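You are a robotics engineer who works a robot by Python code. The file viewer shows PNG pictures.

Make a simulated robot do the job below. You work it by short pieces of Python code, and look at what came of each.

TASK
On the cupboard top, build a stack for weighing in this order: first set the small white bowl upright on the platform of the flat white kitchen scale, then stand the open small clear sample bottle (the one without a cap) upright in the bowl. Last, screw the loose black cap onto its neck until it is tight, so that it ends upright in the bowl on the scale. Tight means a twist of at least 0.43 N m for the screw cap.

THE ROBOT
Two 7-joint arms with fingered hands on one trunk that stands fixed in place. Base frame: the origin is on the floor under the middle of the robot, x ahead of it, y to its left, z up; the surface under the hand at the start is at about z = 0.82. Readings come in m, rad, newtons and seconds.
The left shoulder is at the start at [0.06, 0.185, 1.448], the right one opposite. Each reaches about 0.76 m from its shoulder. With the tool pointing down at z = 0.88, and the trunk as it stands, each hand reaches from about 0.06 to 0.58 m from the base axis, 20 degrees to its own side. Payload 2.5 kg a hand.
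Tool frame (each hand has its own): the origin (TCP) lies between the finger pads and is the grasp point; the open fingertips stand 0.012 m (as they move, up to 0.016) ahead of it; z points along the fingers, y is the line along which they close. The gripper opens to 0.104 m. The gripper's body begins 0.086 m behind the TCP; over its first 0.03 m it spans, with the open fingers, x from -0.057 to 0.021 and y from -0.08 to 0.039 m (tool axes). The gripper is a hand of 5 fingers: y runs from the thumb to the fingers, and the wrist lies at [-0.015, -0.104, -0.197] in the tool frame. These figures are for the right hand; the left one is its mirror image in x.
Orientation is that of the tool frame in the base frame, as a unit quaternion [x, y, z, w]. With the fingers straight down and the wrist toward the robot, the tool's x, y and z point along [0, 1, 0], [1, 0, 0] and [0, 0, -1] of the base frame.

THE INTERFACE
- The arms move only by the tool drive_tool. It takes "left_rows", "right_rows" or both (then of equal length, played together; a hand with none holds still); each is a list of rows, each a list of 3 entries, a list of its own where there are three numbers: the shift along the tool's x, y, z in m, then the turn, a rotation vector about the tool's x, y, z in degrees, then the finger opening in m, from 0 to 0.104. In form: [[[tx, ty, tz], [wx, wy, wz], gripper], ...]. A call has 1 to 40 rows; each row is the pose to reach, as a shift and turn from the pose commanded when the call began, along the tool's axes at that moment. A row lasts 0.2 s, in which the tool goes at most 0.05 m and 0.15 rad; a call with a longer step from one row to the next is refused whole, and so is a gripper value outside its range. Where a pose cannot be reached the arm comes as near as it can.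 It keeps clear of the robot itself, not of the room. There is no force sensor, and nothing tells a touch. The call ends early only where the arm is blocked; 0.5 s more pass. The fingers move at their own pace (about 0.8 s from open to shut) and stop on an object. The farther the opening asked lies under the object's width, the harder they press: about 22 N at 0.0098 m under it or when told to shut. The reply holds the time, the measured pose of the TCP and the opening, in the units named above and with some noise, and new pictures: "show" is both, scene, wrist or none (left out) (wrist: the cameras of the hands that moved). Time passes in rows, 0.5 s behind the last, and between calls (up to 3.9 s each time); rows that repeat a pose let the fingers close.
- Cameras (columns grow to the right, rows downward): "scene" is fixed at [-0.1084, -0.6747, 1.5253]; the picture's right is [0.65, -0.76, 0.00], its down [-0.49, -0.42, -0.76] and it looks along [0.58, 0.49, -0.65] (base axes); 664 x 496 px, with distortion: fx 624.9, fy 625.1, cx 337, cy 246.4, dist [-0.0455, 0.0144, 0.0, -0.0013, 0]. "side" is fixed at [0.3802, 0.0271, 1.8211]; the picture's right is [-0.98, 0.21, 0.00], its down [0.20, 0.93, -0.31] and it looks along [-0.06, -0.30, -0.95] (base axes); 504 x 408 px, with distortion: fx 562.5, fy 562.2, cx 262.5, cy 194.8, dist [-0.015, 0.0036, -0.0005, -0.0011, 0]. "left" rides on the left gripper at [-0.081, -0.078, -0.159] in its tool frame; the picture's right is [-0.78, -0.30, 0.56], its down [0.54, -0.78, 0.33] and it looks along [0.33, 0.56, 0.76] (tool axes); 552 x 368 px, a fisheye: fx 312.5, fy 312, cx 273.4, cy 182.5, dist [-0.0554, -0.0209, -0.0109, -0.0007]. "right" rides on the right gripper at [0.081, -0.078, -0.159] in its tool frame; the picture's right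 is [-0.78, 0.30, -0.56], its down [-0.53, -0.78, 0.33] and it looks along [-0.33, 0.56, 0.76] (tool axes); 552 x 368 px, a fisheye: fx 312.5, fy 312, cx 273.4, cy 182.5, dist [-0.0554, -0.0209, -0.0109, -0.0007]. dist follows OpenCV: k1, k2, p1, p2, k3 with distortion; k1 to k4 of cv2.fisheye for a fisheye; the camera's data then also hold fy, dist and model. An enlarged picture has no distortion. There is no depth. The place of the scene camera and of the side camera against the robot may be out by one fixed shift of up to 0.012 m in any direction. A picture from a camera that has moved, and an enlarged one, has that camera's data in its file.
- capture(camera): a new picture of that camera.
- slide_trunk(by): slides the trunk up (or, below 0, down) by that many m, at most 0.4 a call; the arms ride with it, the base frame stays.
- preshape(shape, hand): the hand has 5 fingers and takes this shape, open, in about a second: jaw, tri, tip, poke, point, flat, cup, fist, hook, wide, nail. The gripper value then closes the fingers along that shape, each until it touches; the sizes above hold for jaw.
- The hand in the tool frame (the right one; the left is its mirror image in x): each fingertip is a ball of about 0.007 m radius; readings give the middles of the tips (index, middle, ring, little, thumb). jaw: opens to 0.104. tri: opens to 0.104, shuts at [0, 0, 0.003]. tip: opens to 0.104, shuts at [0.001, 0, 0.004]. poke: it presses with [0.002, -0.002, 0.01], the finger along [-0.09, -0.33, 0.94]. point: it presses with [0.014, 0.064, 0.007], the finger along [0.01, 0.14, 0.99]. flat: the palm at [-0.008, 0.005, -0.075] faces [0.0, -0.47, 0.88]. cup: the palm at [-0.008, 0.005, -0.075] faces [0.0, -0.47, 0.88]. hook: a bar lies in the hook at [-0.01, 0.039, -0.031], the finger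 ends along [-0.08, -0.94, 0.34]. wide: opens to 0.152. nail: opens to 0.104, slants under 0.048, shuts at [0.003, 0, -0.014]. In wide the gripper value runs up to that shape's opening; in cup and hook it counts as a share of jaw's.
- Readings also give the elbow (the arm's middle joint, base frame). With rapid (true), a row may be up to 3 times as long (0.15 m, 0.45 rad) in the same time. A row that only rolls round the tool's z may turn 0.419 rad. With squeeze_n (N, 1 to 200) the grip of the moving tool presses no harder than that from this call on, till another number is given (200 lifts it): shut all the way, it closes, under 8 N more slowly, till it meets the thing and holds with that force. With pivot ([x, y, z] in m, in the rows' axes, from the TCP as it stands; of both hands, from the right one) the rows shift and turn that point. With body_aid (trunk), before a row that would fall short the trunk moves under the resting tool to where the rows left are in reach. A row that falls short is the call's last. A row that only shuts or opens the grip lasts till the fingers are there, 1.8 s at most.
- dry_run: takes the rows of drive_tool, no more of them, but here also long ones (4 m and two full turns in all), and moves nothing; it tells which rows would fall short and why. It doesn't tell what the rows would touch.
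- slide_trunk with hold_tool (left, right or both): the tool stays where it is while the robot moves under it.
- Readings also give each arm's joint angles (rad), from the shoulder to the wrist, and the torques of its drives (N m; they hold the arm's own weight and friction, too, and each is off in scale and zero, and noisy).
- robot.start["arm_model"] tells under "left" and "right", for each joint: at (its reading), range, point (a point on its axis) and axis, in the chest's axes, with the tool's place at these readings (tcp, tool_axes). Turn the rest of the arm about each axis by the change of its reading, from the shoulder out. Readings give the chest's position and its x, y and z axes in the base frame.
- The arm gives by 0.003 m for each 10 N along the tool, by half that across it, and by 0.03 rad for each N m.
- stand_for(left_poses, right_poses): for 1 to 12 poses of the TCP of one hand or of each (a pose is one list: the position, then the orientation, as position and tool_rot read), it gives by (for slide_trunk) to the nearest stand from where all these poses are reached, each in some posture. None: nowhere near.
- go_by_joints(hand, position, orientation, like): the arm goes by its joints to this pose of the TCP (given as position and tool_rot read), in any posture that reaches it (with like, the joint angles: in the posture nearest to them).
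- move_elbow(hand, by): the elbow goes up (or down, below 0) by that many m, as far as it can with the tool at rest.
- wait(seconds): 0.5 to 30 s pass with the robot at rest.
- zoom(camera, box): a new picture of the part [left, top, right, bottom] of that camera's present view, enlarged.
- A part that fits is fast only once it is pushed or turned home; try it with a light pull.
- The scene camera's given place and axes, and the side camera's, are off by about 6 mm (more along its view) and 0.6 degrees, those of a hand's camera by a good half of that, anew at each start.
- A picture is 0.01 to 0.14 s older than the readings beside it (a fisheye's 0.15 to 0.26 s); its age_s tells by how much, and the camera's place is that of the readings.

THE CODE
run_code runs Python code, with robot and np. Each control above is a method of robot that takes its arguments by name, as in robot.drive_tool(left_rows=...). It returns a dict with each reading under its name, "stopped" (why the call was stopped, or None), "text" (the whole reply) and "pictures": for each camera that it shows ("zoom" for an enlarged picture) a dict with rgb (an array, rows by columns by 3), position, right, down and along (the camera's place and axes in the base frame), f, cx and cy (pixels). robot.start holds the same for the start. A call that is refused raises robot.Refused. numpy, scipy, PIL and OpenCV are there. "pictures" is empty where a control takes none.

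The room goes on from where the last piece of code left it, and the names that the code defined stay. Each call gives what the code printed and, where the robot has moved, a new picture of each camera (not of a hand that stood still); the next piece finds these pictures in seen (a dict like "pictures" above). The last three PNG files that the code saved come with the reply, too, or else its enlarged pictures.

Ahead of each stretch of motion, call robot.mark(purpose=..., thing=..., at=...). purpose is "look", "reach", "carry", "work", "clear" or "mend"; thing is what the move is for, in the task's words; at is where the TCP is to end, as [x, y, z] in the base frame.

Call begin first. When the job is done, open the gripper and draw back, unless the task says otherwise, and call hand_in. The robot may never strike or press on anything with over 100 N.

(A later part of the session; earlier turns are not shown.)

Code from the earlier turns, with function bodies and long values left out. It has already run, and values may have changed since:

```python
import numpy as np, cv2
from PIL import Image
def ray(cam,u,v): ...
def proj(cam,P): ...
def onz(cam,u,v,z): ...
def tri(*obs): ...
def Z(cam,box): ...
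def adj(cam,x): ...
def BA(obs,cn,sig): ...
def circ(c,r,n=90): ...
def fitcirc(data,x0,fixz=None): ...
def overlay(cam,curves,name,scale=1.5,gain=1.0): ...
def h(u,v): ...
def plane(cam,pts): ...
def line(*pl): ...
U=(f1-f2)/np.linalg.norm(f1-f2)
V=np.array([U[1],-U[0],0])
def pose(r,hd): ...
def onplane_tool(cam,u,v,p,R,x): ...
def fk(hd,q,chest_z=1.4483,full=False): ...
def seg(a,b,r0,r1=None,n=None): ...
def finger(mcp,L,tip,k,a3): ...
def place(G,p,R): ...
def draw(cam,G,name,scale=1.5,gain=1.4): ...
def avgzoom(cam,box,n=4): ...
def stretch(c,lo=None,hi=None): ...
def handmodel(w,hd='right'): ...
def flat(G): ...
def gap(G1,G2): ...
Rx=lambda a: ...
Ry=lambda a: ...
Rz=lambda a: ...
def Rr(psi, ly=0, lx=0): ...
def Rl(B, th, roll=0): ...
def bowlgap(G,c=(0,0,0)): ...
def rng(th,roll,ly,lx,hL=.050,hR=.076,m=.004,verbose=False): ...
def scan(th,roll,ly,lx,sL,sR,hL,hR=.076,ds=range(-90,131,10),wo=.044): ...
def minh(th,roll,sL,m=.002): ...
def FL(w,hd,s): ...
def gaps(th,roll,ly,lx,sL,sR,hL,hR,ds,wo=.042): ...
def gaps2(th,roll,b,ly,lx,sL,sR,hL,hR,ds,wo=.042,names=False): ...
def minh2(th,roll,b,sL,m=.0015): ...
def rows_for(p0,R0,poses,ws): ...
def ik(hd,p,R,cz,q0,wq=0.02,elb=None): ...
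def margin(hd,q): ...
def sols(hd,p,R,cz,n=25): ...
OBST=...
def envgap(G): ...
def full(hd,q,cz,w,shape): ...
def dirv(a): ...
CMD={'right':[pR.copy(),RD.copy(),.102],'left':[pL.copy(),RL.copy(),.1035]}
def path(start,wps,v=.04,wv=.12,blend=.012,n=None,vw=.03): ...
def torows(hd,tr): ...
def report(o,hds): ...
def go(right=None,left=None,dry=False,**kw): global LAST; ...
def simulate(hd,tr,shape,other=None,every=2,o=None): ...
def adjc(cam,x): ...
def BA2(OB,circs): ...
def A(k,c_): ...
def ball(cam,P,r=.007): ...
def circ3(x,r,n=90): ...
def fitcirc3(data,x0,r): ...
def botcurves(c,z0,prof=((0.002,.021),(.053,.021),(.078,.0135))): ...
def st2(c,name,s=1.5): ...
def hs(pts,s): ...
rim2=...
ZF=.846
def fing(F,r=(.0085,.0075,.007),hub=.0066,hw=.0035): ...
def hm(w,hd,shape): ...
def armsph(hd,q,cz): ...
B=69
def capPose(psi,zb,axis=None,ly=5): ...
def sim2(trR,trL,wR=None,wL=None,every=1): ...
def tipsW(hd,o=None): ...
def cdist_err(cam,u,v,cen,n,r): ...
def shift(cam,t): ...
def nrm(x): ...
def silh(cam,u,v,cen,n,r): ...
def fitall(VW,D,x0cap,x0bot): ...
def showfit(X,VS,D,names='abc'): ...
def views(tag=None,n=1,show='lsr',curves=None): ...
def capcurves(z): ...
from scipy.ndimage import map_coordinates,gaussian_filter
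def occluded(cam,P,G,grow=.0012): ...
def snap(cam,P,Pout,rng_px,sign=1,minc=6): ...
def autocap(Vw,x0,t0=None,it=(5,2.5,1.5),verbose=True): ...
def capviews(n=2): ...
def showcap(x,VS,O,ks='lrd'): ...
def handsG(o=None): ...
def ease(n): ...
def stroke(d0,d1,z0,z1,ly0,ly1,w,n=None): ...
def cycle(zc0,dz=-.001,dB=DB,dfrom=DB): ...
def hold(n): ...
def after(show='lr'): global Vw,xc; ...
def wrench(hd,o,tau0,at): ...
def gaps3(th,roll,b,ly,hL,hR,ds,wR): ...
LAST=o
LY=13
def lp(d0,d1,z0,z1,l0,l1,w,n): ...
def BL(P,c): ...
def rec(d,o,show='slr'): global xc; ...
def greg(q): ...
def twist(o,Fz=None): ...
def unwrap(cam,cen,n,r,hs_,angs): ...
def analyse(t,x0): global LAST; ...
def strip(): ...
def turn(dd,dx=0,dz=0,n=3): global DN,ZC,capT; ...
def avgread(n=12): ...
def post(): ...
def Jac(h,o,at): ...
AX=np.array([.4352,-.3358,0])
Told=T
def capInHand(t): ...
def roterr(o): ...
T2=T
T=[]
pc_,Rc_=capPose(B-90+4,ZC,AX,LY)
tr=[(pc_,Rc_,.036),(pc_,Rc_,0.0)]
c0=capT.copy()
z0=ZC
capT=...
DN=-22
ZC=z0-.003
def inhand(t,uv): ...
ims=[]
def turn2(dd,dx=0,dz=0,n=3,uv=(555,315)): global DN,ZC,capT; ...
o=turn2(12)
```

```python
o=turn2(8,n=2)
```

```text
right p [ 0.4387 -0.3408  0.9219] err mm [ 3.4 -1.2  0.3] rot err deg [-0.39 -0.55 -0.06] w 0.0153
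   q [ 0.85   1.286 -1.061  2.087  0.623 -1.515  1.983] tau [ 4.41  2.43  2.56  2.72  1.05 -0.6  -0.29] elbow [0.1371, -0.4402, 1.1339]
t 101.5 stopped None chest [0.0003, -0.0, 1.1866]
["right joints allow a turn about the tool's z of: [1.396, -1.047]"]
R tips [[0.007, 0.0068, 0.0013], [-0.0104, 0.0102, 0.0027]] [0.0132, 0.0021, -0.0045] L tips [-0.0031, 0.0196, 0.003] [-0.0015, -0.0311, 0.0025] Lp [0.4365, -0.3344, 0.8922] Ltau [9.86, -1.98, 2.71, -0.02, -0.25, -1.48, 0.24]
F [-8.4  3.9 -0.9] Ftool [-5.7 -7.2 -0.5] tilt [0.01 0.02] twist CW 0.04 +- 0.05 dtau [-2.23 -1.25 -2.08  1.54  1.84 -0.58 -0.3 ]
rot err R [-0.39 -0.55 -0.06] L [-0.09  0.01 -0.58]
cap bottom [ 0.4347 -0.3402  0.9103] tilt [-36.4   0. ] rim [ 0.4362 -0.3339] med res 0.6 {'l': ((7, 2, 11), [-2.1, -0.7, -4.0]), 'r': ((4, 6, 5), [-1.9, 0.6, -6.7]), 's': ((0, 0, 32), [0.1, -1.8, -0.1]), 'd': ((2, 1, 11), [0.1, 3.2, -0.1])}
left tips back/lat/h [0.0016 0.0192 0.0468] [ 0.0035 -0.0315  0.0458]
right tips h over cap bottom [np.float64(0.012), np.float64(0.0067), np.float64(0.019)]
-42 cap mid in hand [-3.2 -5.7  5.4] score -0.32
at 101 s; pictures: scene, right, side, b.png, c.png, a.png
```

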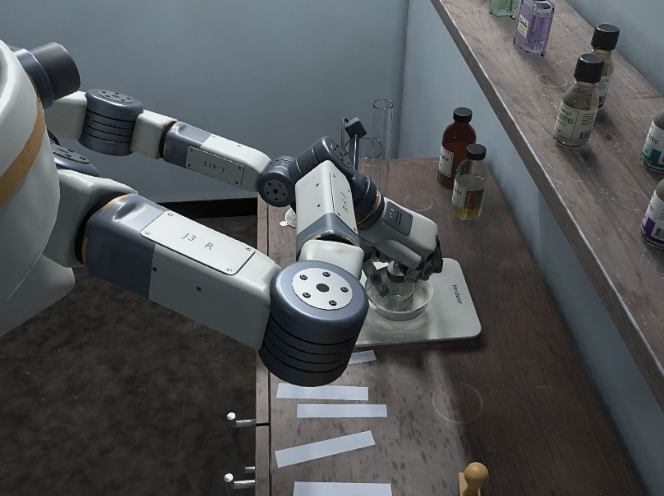

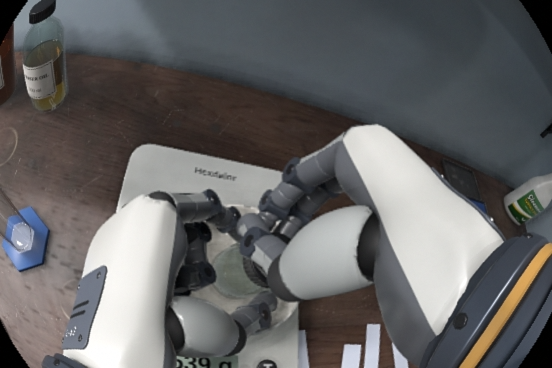

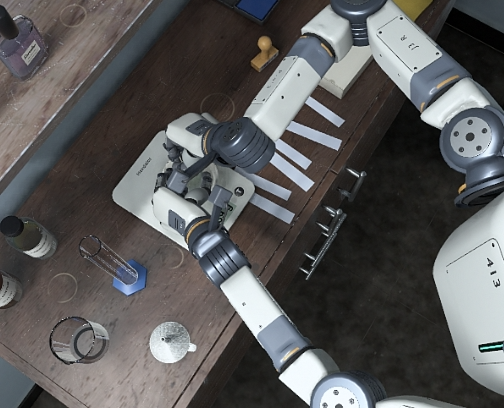

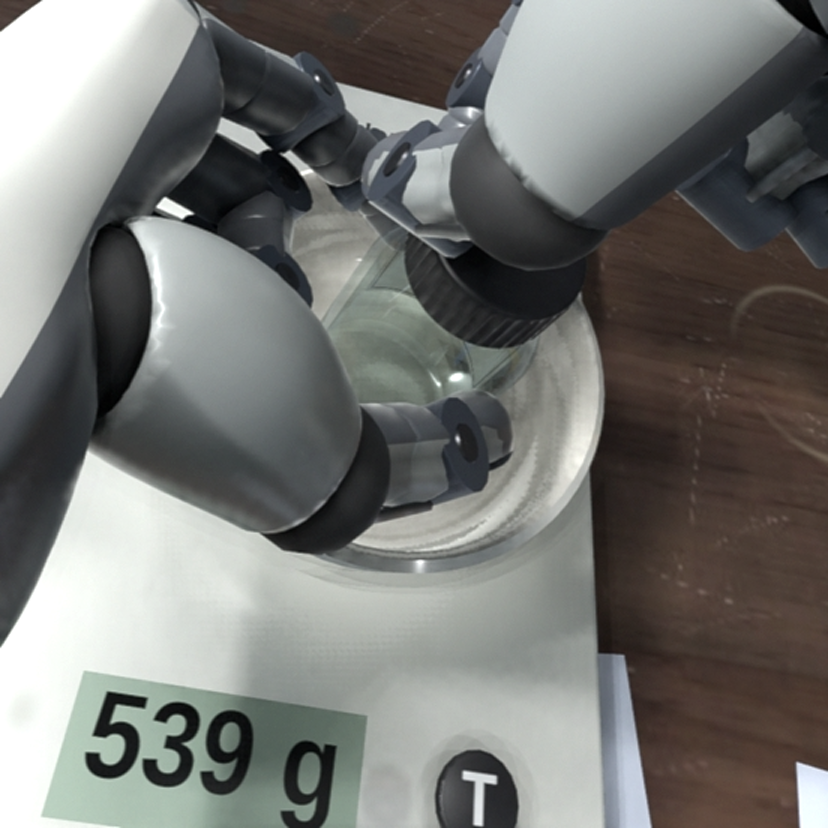

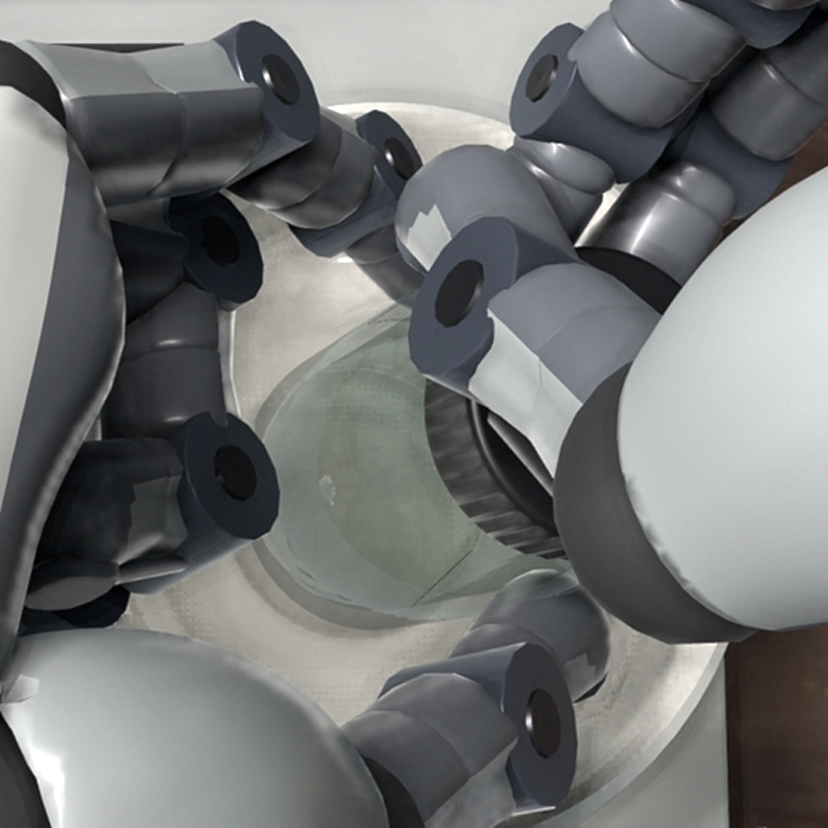

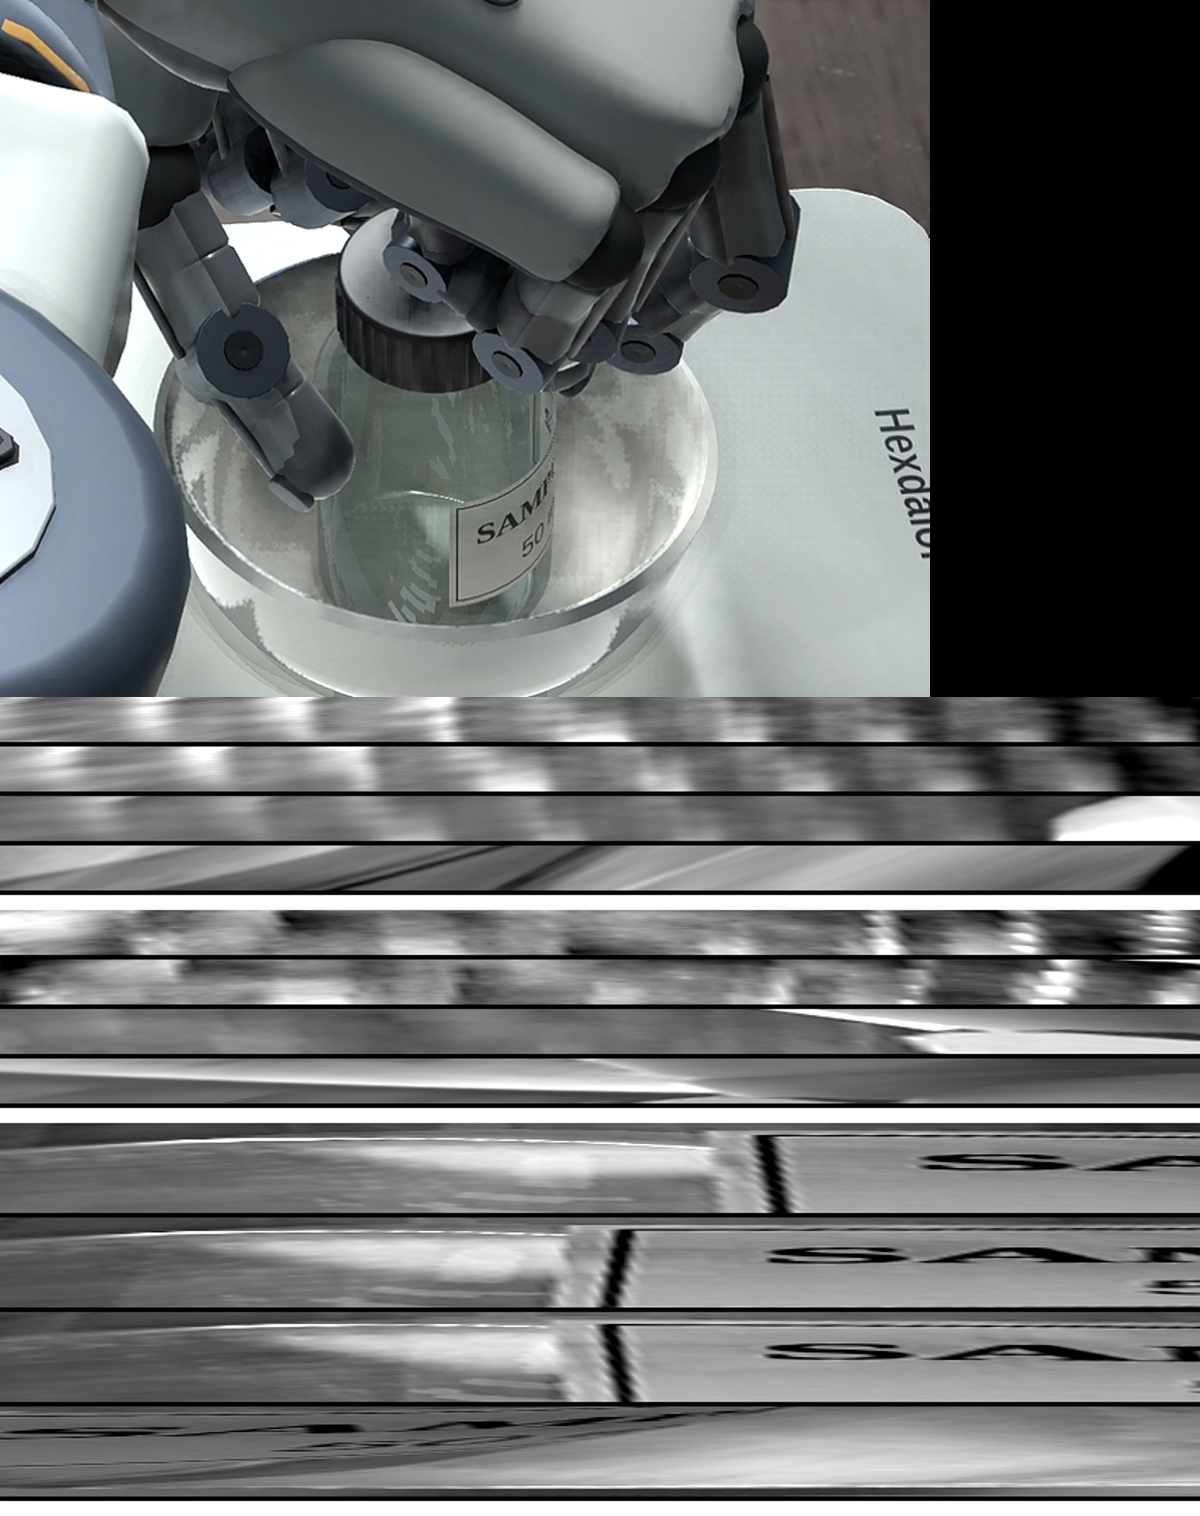

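```python
p0,R0,_=CMD['right'];e=np.array([.9,-.42,0])
robot.mark(purpose='clear',thing='black cap',at=(p0+e*.012+[0,0,.035]).round(4).tolist())
tr=[(p0+e*.006+[0,0,.001],R0,0.0),(p0+e*.011+[0,0,.005],R0,0.0),(p0+e*.013+[0,0,.012],R0,0.0),(p0+e*.013+[0,0,.023],R0,.03),(p0+e*.012+[0,0,.035],R0,.044)]
sim2(tr,[CMD['left']]*5)
go(right=tr,dry=True)
```

```text
0 0.0001 0.0001 RL 0.0103 idx/idx Lenv 0.078 palm/cyl bowl L 0.0012 curl R 0.032 [ 1.09 -0.33 -1.6   0.76 -1.91  0.28 -2.09]
1 0.0000 0.0000 RL 0.0123 idx/idx Lenv 0.078 palm/cyl bowl L 0.0012 curl R 0.035 [ 1.09 -0.33 -1.6   0.76 -1.91  0.28 -2.09]
2 0.0000 0.0000 RL 0.0171 thumb/mid Lenv 0.078 palm/cyl bowl L 0.0012 curl R 0.041 [ 1.09 -0.33 -1.6   0.76 -1.91  0.28 -2.09]
3 0.0000 0.0000 RL 0.0224 wrist/cam Lenv 0.078 palm/cyl bowl L 0.0012 curl R 0.052 [ 1.09 -0.33 -1.6   0.76 -1.91  0.28 -2.09]
4 0.0000 0.0000 RL 0.0267 wrist/cam Lenv 0.078 palm/cyl bowl L 0.0012 curl R 0.063 [ 1.09 -0.33 -1.6   0.76 -1.91  0.28 -2.09]
every row is in reach
right fingertips at the last pose, as now bent (base frame): [[0.456, -0.347, 0.956], [0.443, -0.357, 0.951], [0.41, -0.359, 1.014], [0.398, -0.364, 1.016], [0.458, -0.341, 0.963]]
at 101 s; pictures: scene, side
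```

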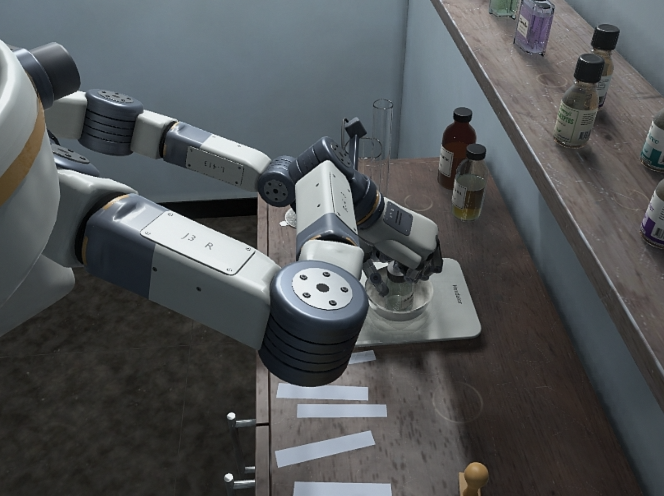

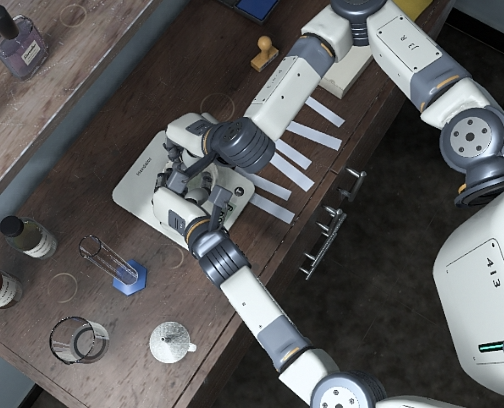

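```python
o=go(right=tr)
T3=T;T=[T3[0]]
rec(-42,o);twist(o);roterr(o)
t=T[-1]
x,VS,O=autocap({k:t['V'][k] for k in'lsd'},np.r_[T3[0]['x'][:3],0,0],{'l':[-.001,.001,.001]});t['x']=x;t['VS']=VS;n=nrm(x[3:5])
t['rib']=unwrap(VS['l'],x[:3],n,.0162,np.linspace(.011,.002,30),np.arange(50,130,.1))
t['ribs']=unwrap(VS['s'],x[:3],n,.0162,np.linspace(.011,.002,30),np.arange(-180,-100,.1))
t['lab']=unwrap(VS['s'],x[:3],n,.0208,np.linspace(-.022,-.05,60),np.arange(-180,-100,.1))
T=[Told[0],T2[0],T3[0],t];post()
```

```text
right p [ 0.4459 -0.3444  0.9553] err mm [-0.2  0.2 -1.3] rot err deg [-0.19  0.08 -0.01] w 0.0379
   q [ 0.922  1.278 -1.004  2.075  0.707 -1.585  1.901] tau [ 7.11  2.92  4.76  1.03 -0.79  0.01 -0.04] elbow [0.1418, -0.4365, 1.1402]
t 103.0 stopped None chest [0.0005, -0.0003, 1.1866]
["right joints allow a turn about the tool's z of: [1.396, -1.047]"]
R tips [[0.0091, 0.0281, 0.0044], [-0.0082, 0.0287, 0.0045]] [-0.0007, -0.0296, 0.0031] L tips [-0.001, 0.0235, 0.0029] [-0.0071, -0.0256, 0.0031] Lp [0.4381, -0.3348, 0.8921] Ltau [9.36, -4.23, 2.57, 2.17, -0.04, -0.98, -0.03]
F [-0.2  0.   0.3] Ftool [-0.1 -0.1 -0.3] tilt [-0.    0.01] twist CW -0.05 +- 0.05 dtau [ 0.24 -0.43  0.04  0.02 -0.   -0.03 -0.05]
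rot err R [-0.19  0.08 -0.01] L [-0.17 -0.16 -0.03]
cap bottom [ 0.4375 -0.3388  0.9142] tilt [-1.3  5.5] rim [ 0.4366 -0.3357] med res 0.45 {'l': ((2, 32, 17), [-1.1, 0.4, 1.3]), 's': ((2, 31, 15), [-0.2, -0.4, -0.6]), 'd': ((2, 19, 16), [0.3, 0.3, -0.1])}
left tips back/lat/h [0.0011 0.0226 0.0452] [-0.0028 -0.0266  0.0497]
right tips h over cap bottom [np.float64(0.0389), np.float64(0.035), np.float64(0.0379)]
at 103 s; pictures: scene, right, side, b.png, c.png, a.png
```

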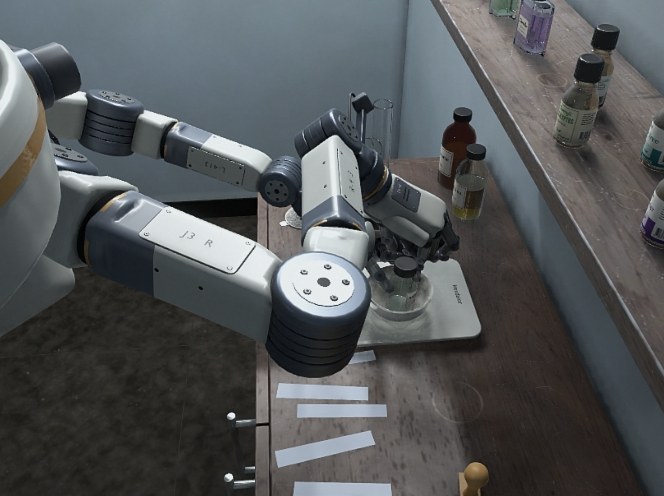

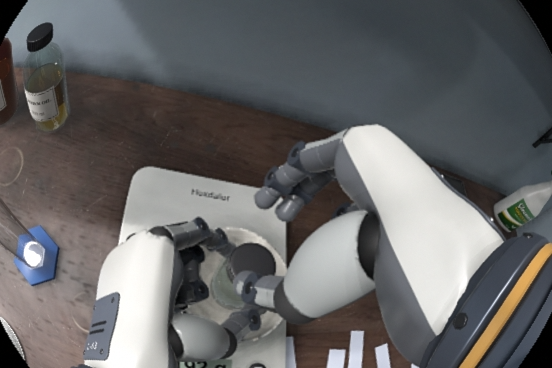

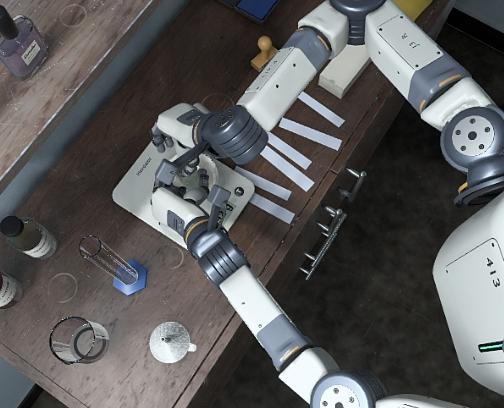

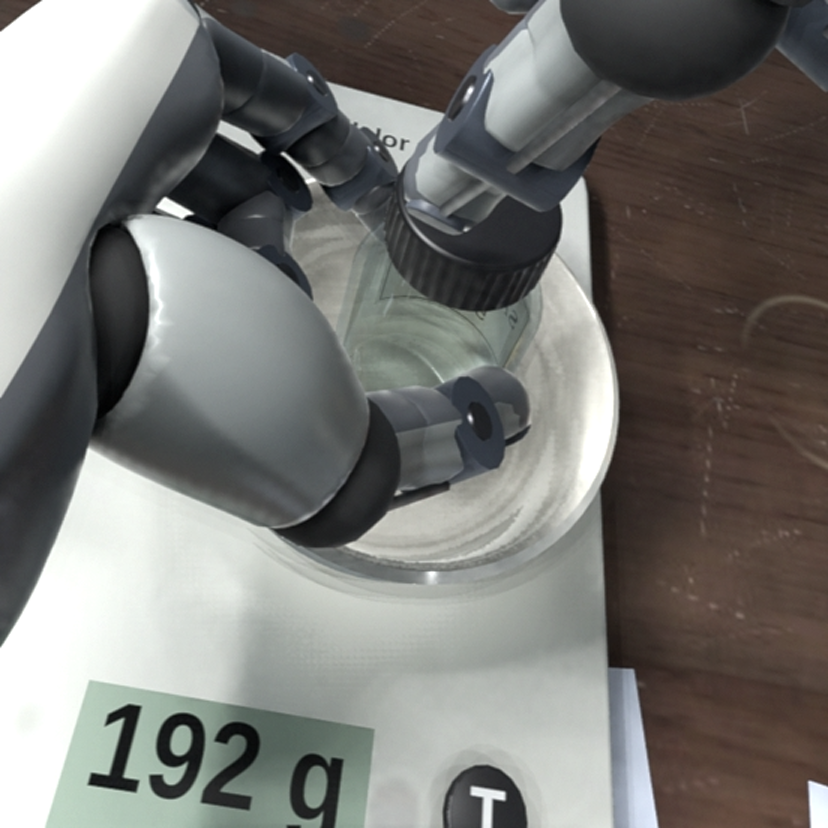

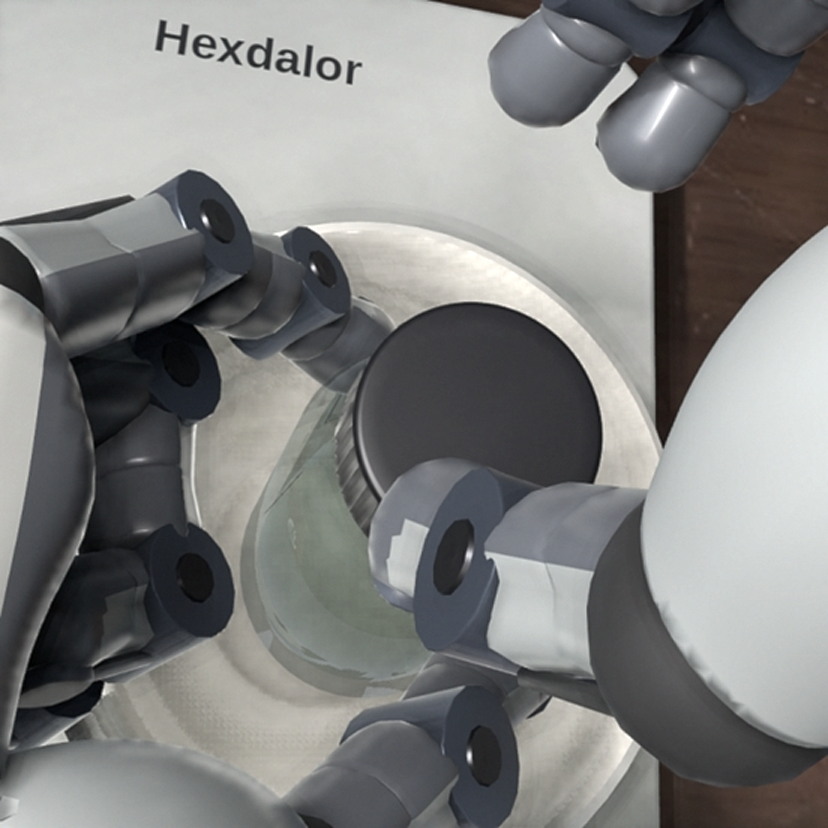

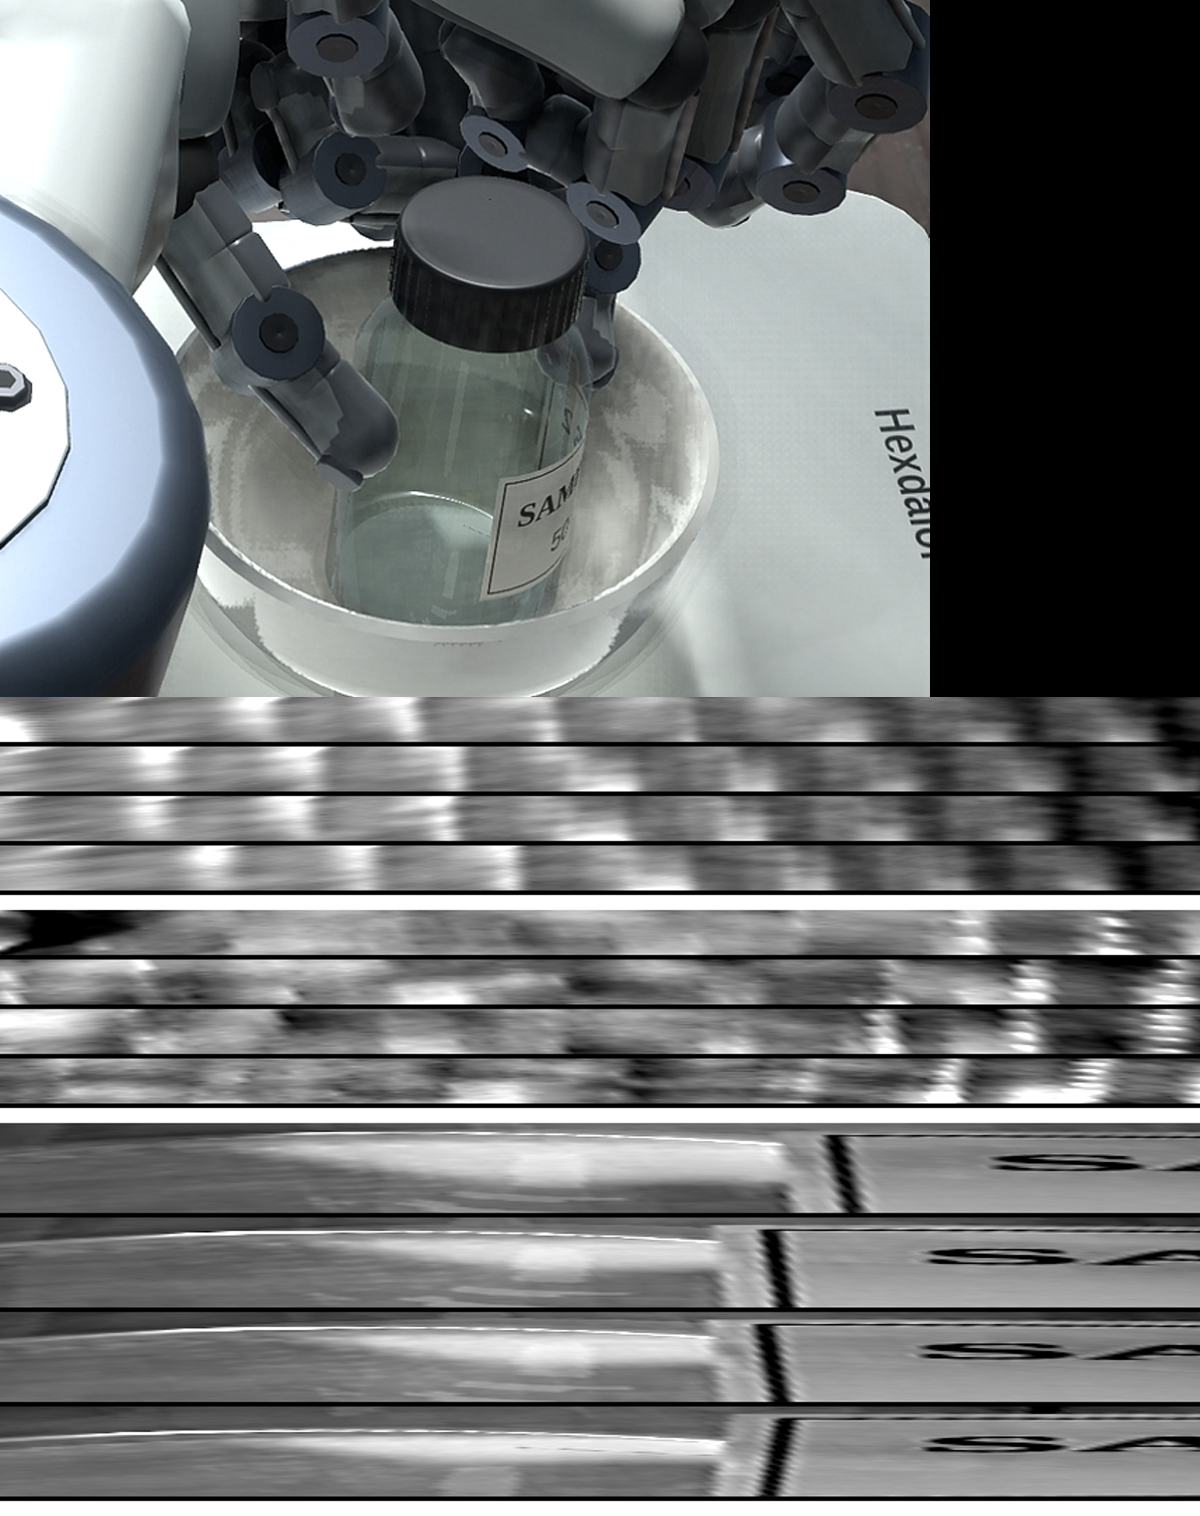

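```python
print(U,V,list(OBST))
pR,RR,_=CMD['right'];pL,RL,_=CMD['left']
pRe=np.array([.385,-.46,1.03]);RRe=Rr(-45,13)
trR=path(CMD['right'],[(pR+[-.01,-.03,.035],RR,.044),(pRe,RRe,.044)],n=7)
trL=[(pL,RL,w) for w in(.028,.032,.036,.040,.045,.052,.056)]
print(len(trR),pRe@V,pR@V)
sim2(trR,trL)
bk=dirv(B)
trL2=path([pL,RL,.056],[(pL+bk*.03+[0,0,.03],RL,.056),(pL+dirv(82)*.09+[0,0,.075],RL,.056),(np.array([.42,-.14,1.01]),Rl(76,36),.056)],n=9)
sim2([trR[-1]]*len(trL2),trL2)
go(right=trR,left=trL,dry=True)
```

```text
[0.7095 0.7047 0.    ] [ 0.7047 -0.7095  0.    ] ['cyl', 'funnel', 'beaker', 'botY']
7 0.5976791160334494 0.5588630459587841
0 0.0000 0.0001 RL 0.0352 wrist/cam Lenv 0.078 palm/cyl bowl L 0.0012 curl R 0.070 [ 1.09 -0.33 -1.6   0.76 -1.91  0.28 -2.09]
1 0.0000 0.0000 RL 0.0582 wrist/cam Lenv 0.078 palm/cyl bowl L 0.0012 curl R 0.090 [ 1.09 -0.33 -1.6   0.76 -1.91  0.28 -2.09]
2 0.0000 0.0000 RL 0.0841 thumb/thumb Lenv 0.078 palm/cyl bowl L 0.0012 curl R 0.106 [ 1.09 -0.33 -1.6   0.76 -1.91  0.28 -2.09]
3 0.0000 0.0000 RL 0.1077 thumb/thumb Lenv 0.078 palm/cyl bowl L 0.0012 curl R 0.117 [ 1.09 -0.33 -1.6   0.76 -1.91  0.28 -2.09]
4 0.0001 0.0000 RL 0.1313 cam/cam Lenv 0.078 palm/cyl bowl L 0.0012 curl R 0.133 [ 1.09 -0.33 -1.6   0.76 -1.91  0.28 -2.09]
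5 0.0001 0.0000 RL 0.1545 cam/cam Lenv 0.078 palm/cyl bowl L 0.0012 curl R 0.151 [ 1.09 -0.33 -1.6   0.76 -1.91  0.28 -2.09]
6 0.0000 0.0000 RL 0.1638 cam/cam Lenv 0.078 palm/cyl bowl L 0.0012 curl R 0.158 [ 1.09 -0.33 -1.6   0.76 -1.91  0.28 -2.09]
0 0.0000 0.0000 RL 0.1643 cam/cam Lenv 0.072 palm/cyl bowl L 0.0092 curl R 0.158 [ 1.1  -0.3  -1.6   0.82 -1.95  0.3  -2.04]
1 0.0000 0.0000 RL 0.1681 thumb/thumb Lenv 0.058 palm/cyl bowl L 0.0270 thumb R 0.158 [ 1.14 -0.21 -1.58  0.95 -2.02  0.34 -1.95]
2 0.0000 0.0000 RL 0.1780 thumb/thumb Lenv 0.046 palm/cyl bowl L 0.0480 idx R 0.158 [ 1.18 -0.09 -1.55  1.13 -2.08  0.4  -1.86]
3 0.0000 0.0000 RL 0.1938 thumb/thumb Lenv 0.044 palm/cyl bowl L 0.0715 idx R 0.158 [ 1.21  0.03 -1.53  1.28 -2.1   0.45 -1.81]
4 0.0000 0.0001 RL 0.2140 cam/cam Lenv 0.057 mid/cyl bowl L 0.0953 idx R 0.158 [ 1.22  0.15 -1.5   1.45 -2.16  0.5  -1.72]
5 0.0000 0.0001 RL 0.2361 thumb/idx Lenv 0.063 idx/cyl bowl L 0.1197 idx R 0.158 [ 1.2   0.27 -1.46  1.62 -2.26  0.56 -1.62]
6 0.0000 0.0001 RL 0.2595 thumb/idx Lenv 0.075 idx/cyl bowl L 0.1471 idx R 0.158 [ 1.18  0.39 -1.42  1.78 -2.32  0.62 -1.54]
7 0.0000 0.0000 RL 0.2791 thumb/idx Lenv 0.090 idx/cyl bowl L 0.1697 idx R 0.158 [ 1.17  0.47 -1.39  1.88 -2.34  0.65 -1.5 ]
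8 0.0000 0.0000 RL 0.2844 cam/thumb Lenv 0.095 idx/cyl bowl L 0.1777 idx R 0.158 [ 1.17  0.51 -1.38  1.92 -2.34  0.66 -1.48]
every row is in reach
left fingertips at the last pose, as now bent (base frame): [[0.459, -0.345, 0.89], [0.454, -0.285, 0.921], [0.459, -0.27, 0.913], [0.462, -0.26, 0.906], [0.412, -0.332, 0.895]]
right fingertips at the last pose, as now bent (base frame): [[0.413, -0.473, 1.027], [0.401, -0.485, 1.023], [0.354, -0.481, 1.078], [0.345, -0.489, 1.081], [0.365, -0.438, 1.026]]
at 103 s; pictures: scene, side
```

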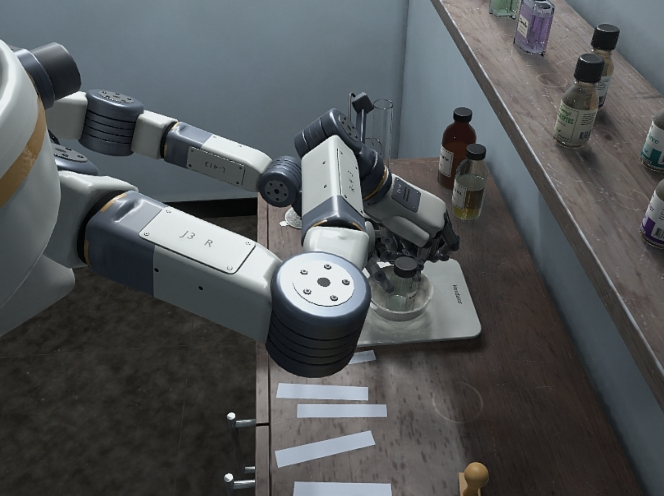

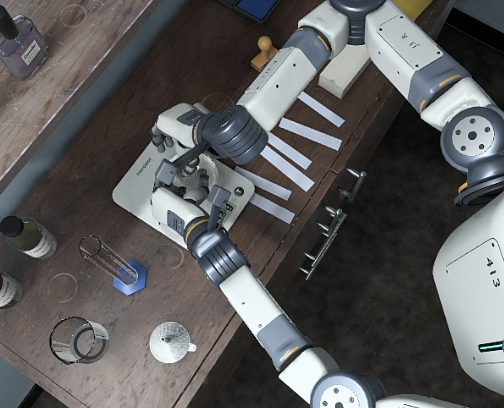

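```python
pRe=np.array([.33,-.43,1.02]);RRe=Rr(-52,13)
trR=path(CMD['right'],[(pR+[-.015,-.02,.03],RR,.044),(pRe,RRe,.044)],n=7)
q=np.array(LAST['right_joint angles']);ok=True
for a_ in trR:
    q,e_=ik('right',a_[0],a_[1],1.187,q);G=full('right',q,1.187,.044,'tri');S=np.vstack(list(G.values()));hi_=S[S[:,2]+S[:,3]>1.14]
    mv=(hi_[:,:3]@V+hi_[:,3]).max();print('%.4f'%e_,'max V of high parts %.3f'%mv);ok&=(mv<.59)&(e_<.002)
d_=robot.dry_run(right_rows=torows('right',trR),left_rows=torows('left',trL));print(d_['text'][:60],ok)
if ok and d_['text'].startswith('every row'):
    robot.mark(purpose='clear',thing='sample bottle with its cap',at=pRe.tolist())
    o=go(right=trR,left=trL)
    Vw=capviews(1);x,VS,O=autocap({k:Vw[k] for k in'lsd'},np.r_[.4355,-.338,.914,0,0],{'l':[-.001,.001,.001]})
    overlay(stretch(Vw['s'],0,220),[],'a.png',1.4);overlay(stretch(avgzoom('left',[160,140,390,368],1),0,220),[],'b.png',1.5)
    tl=tipsW('left');cen=np.r_[x[:2],ZF+.044];print(BL(tl[0],cen),BL(tl[4],cen))
```

```text
0.0000 max V of high parts 0.518
0.0000 max V of high parts 0.530
0.0000 max V of high parts 0.527
0.0000 max V of high parts 0.526
0.0000 max V of high parts 0.530
0.0000 max V of high parts 0.534
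0.0000 max V of high parts 0.541
every row is in reach
left fingertips at the last pose, as n True
right p [ 0.3291 -0.4306  1.0197] err mm [-0.9 -0.6 -0.3] rot err deg [-0.24 -0.32  0.03] w 0.0422
   q [ 1.04   2.075 -1.131  2.293  1.119 -0.998  1.485] tau [ 1.7   2.89  4.79 -0.7  -0.55  0.19 -0.02] elbow [-0.0339, -0.4301, 1.2527]
left p [ 0.4379 -0.3348  0.8921] err mm [ 0.6  0.4 -0.4] rot err deg [-0.15 -0.09 -0.24] w 0.0558
   q [ 1.08  -0.34  -1.599  0.738 -1.862  0.272 -2.157] tau [ 9.24 -4.23  2.54  1.98 -0.08 -1.09 -0.02] elbow [0.279, 0.0752, 1.072]
t 104.9 stopped None chest [0.0018, 0.0004, 1.1881]
["left joints allow a turn about the tool's z of: [0.0, -0.175]", "right joints allow a turn about the tool's z of: [1.047, 0.0]"]
cap bottom [ 0.4335 -0.3403  0.9081] tilt [ 0.6 -2.4] rim [ 0.436  -0.3338] med res 0.36 {'l': ((32, 32, 14), [-0.5, -1.7, -1.9]), 's': ((0, 0, 29), [-0.3, 0.1, -0.1]), 'd': ((31, 22, 42), [0.4, 0.0, -0.2])}
[0.0034 0.0374 0.0434] [ 0.0049 -0.0332  0.0443]
at 105 s; pictures: scene, right, left, side, a.png, b.png
```

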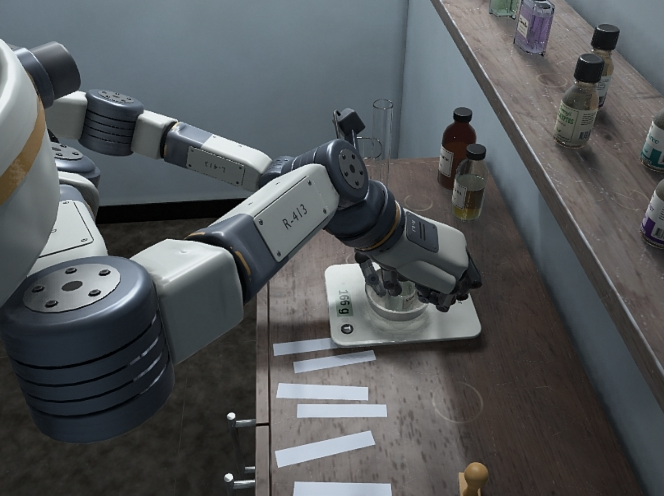

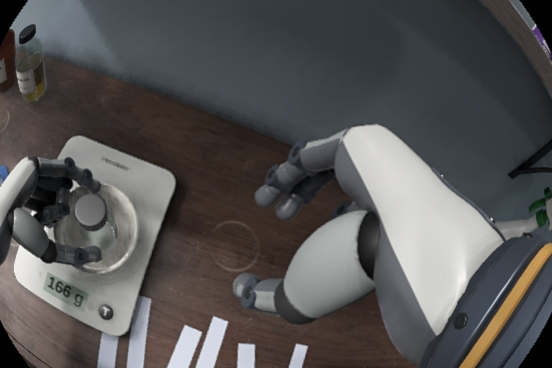

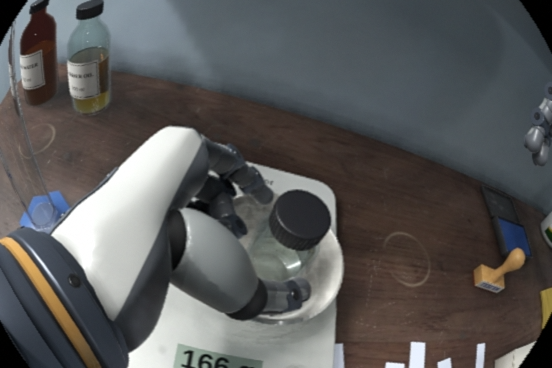

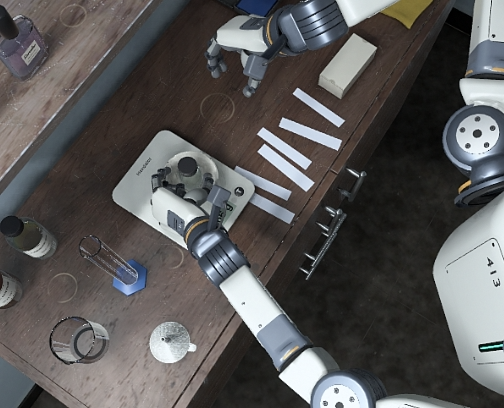

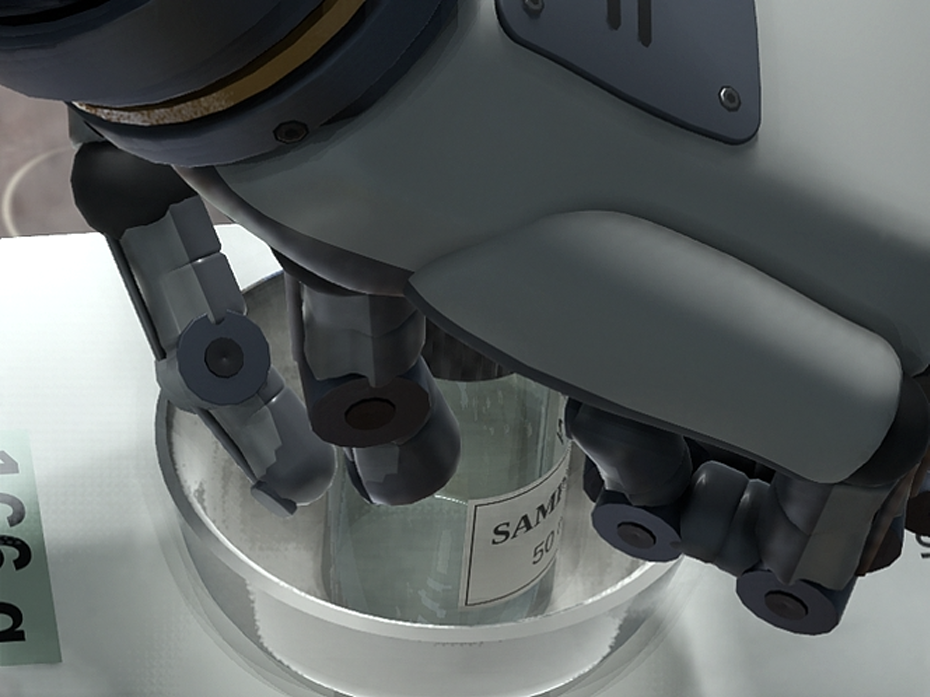

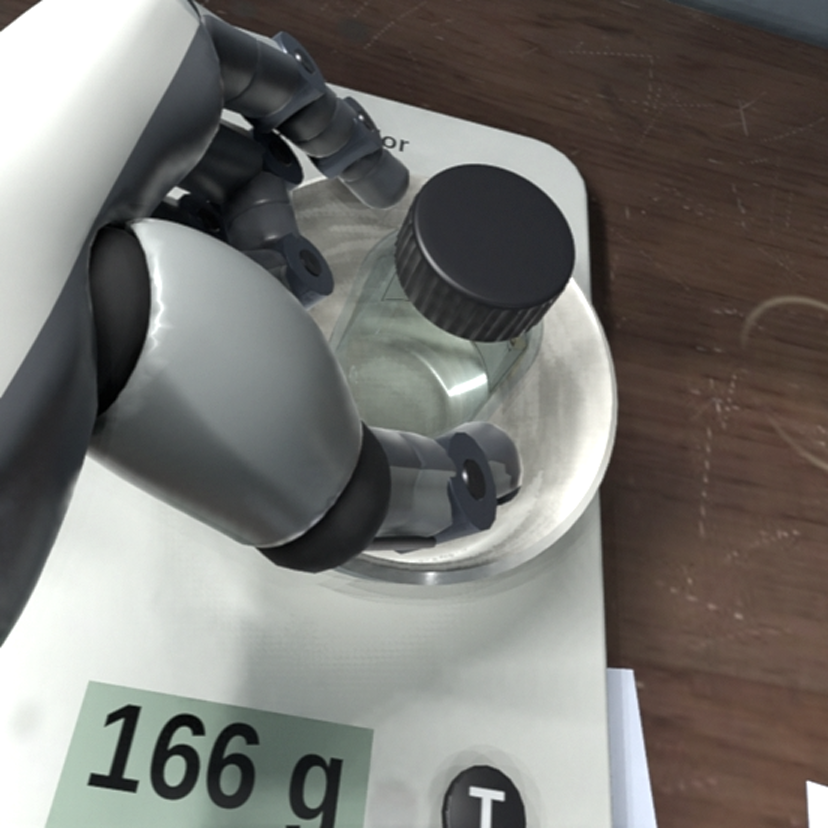

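```python
zr=A('right',avgzoom('right',[45,175,145,275],2));Vw=capviews(2);Vw['r']=zr
x,VS,O=autocap({k:Vw[k] for k in'lrd'},np.r_[.4332,-.3385,.9142,0,0],{'l':[-.001,.001,.001]},it=(4,2.5,1.5))
VS['s']=Vw['s'];n=nrm(x[3:5])
cur=[circ(np.r_[x[:2],ZF+h],.0205,50) for h in (0.002,.046)]+[circ(x[:3],.0162,40),circ(np.r_[x[5:7],rim2[2]],.0497,80)]
ims=[overlay(stretch(VS[k],0,230),cur,None,700/VS[k]['rgb'].shape[0])[:700,:700] for k in 'lrds']
Image.fromarray(np.vstack([np.hstack(ims[:2]),np.hstack(ims[2:])])).save('a.png')
```

```text
cap bottom [ 0.4325 -0.3393  0.9102] tilt [0.5 1.5] rim [ 0.4363 -0.3346] med res 0.42 {'l': ((32, 30, 16), [-0.9, -1.2, -0.4]), 'r': ((31, 15, 22), [-0.3, -0.6, -0.4]), 'd': ((33, 31, 37), [0.1, 0.1, -0.2])}
at 105 s; pictures: a.png
```

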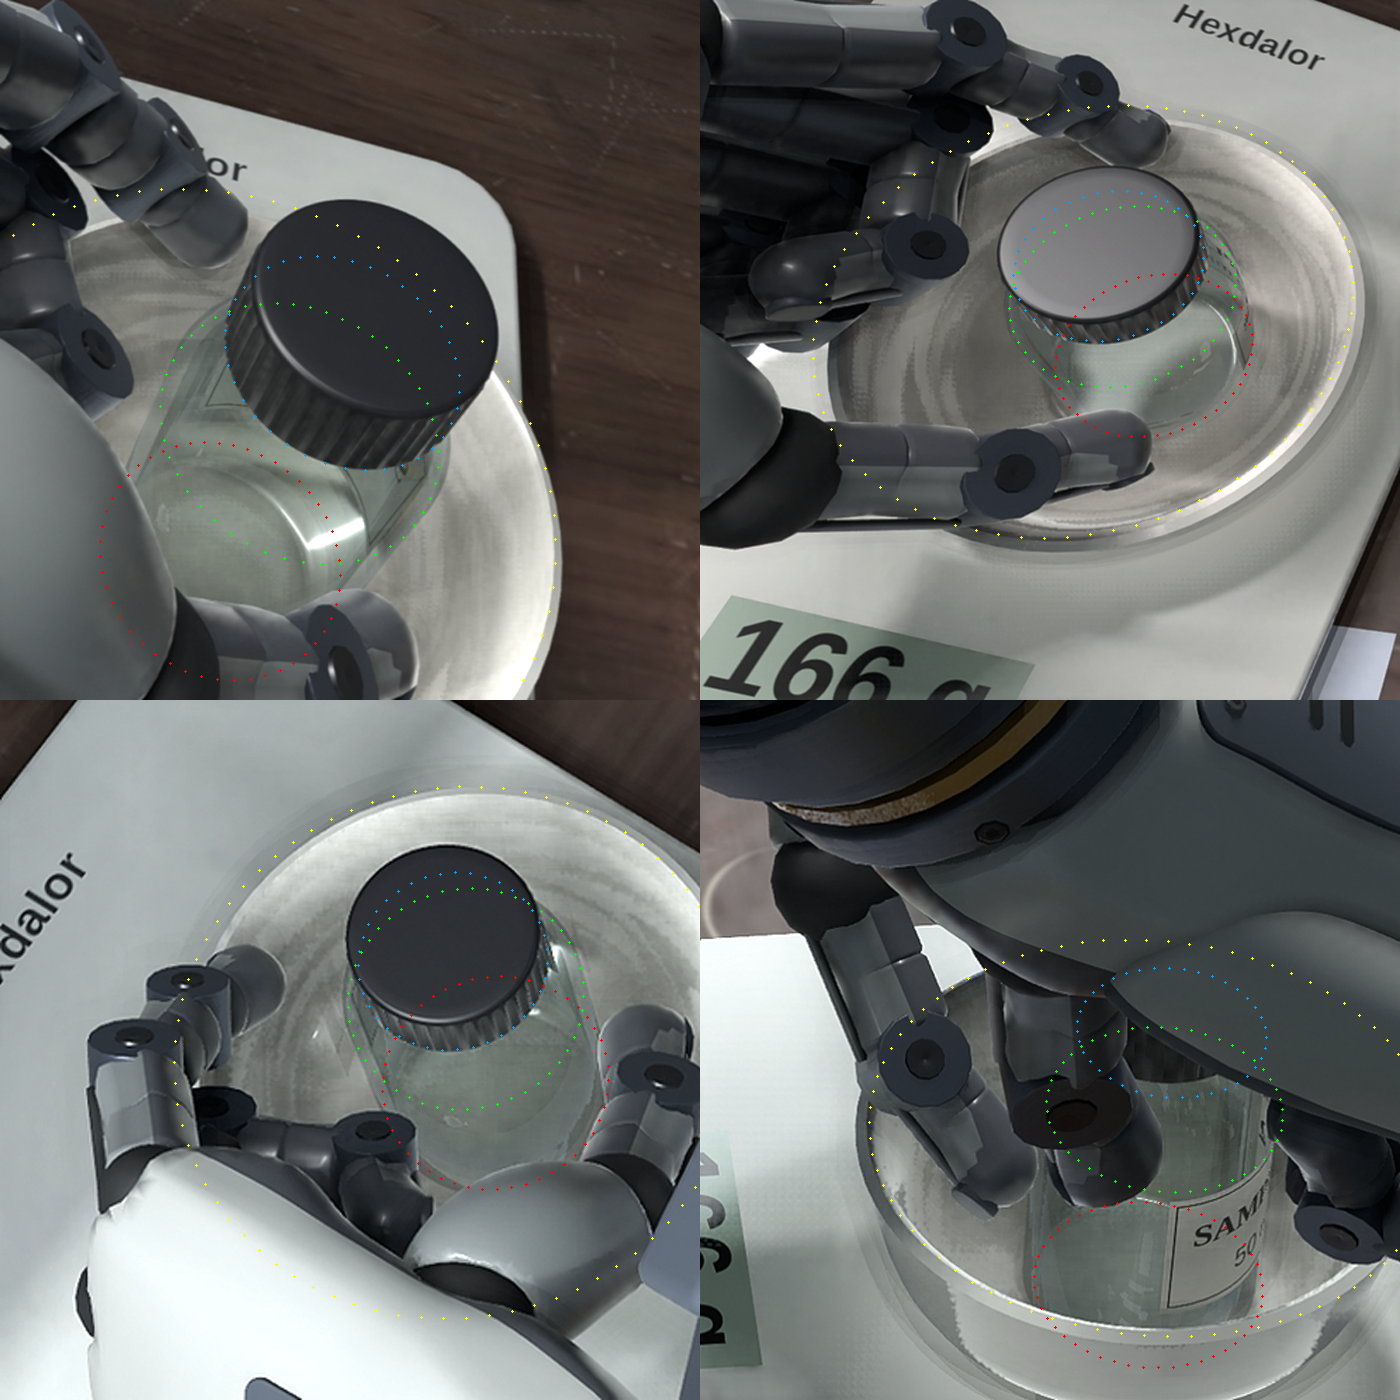

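```python
d_=robot.dry_run(left_rows=torows('left',trL2));print(d_['text'][:80])
if d_['text'].startswith('every row'):
    robot.mark(purpose='clear',thing='sample bottle with its cap',at=[.42,-.14,1.01])
    o=go(left=trL2)
    z1=avgzoom('side',[100,115,275,260],2);z2=avgzoom('right',[5,125,195,345],2);z3=robot.capture(camera='left')['pictures']['left']
    overlay(z1,[],'a.png',1.3);overlay(z2,[],'b.png',1.2)
```

```text
every row is in reach
left fingertips at the last pose, as now bent (base frame)
left p [ 0.4217 -0.139   1.0104] err mm [1.7 1.  0.4] rot err deg [-0.08 -0.28  0.2 ] w 0.056
   q [ 1.141  0.504 -1.363  1.918 -2.354  0.665 -1.501] tau [ 9.53 -0.61  4.13  1.81 -0.28 -1.08 -0.14] elbow [0.2857, 0.2985, 1.0898]
t 107.0 stopped None chest [0.0017, 0.0004, 1.1881]
["left joints allow a turn about the tool's z of: [2.443, -2.793]"]
at 107 s; pictures: scene, left, side, a.png, b.png
```

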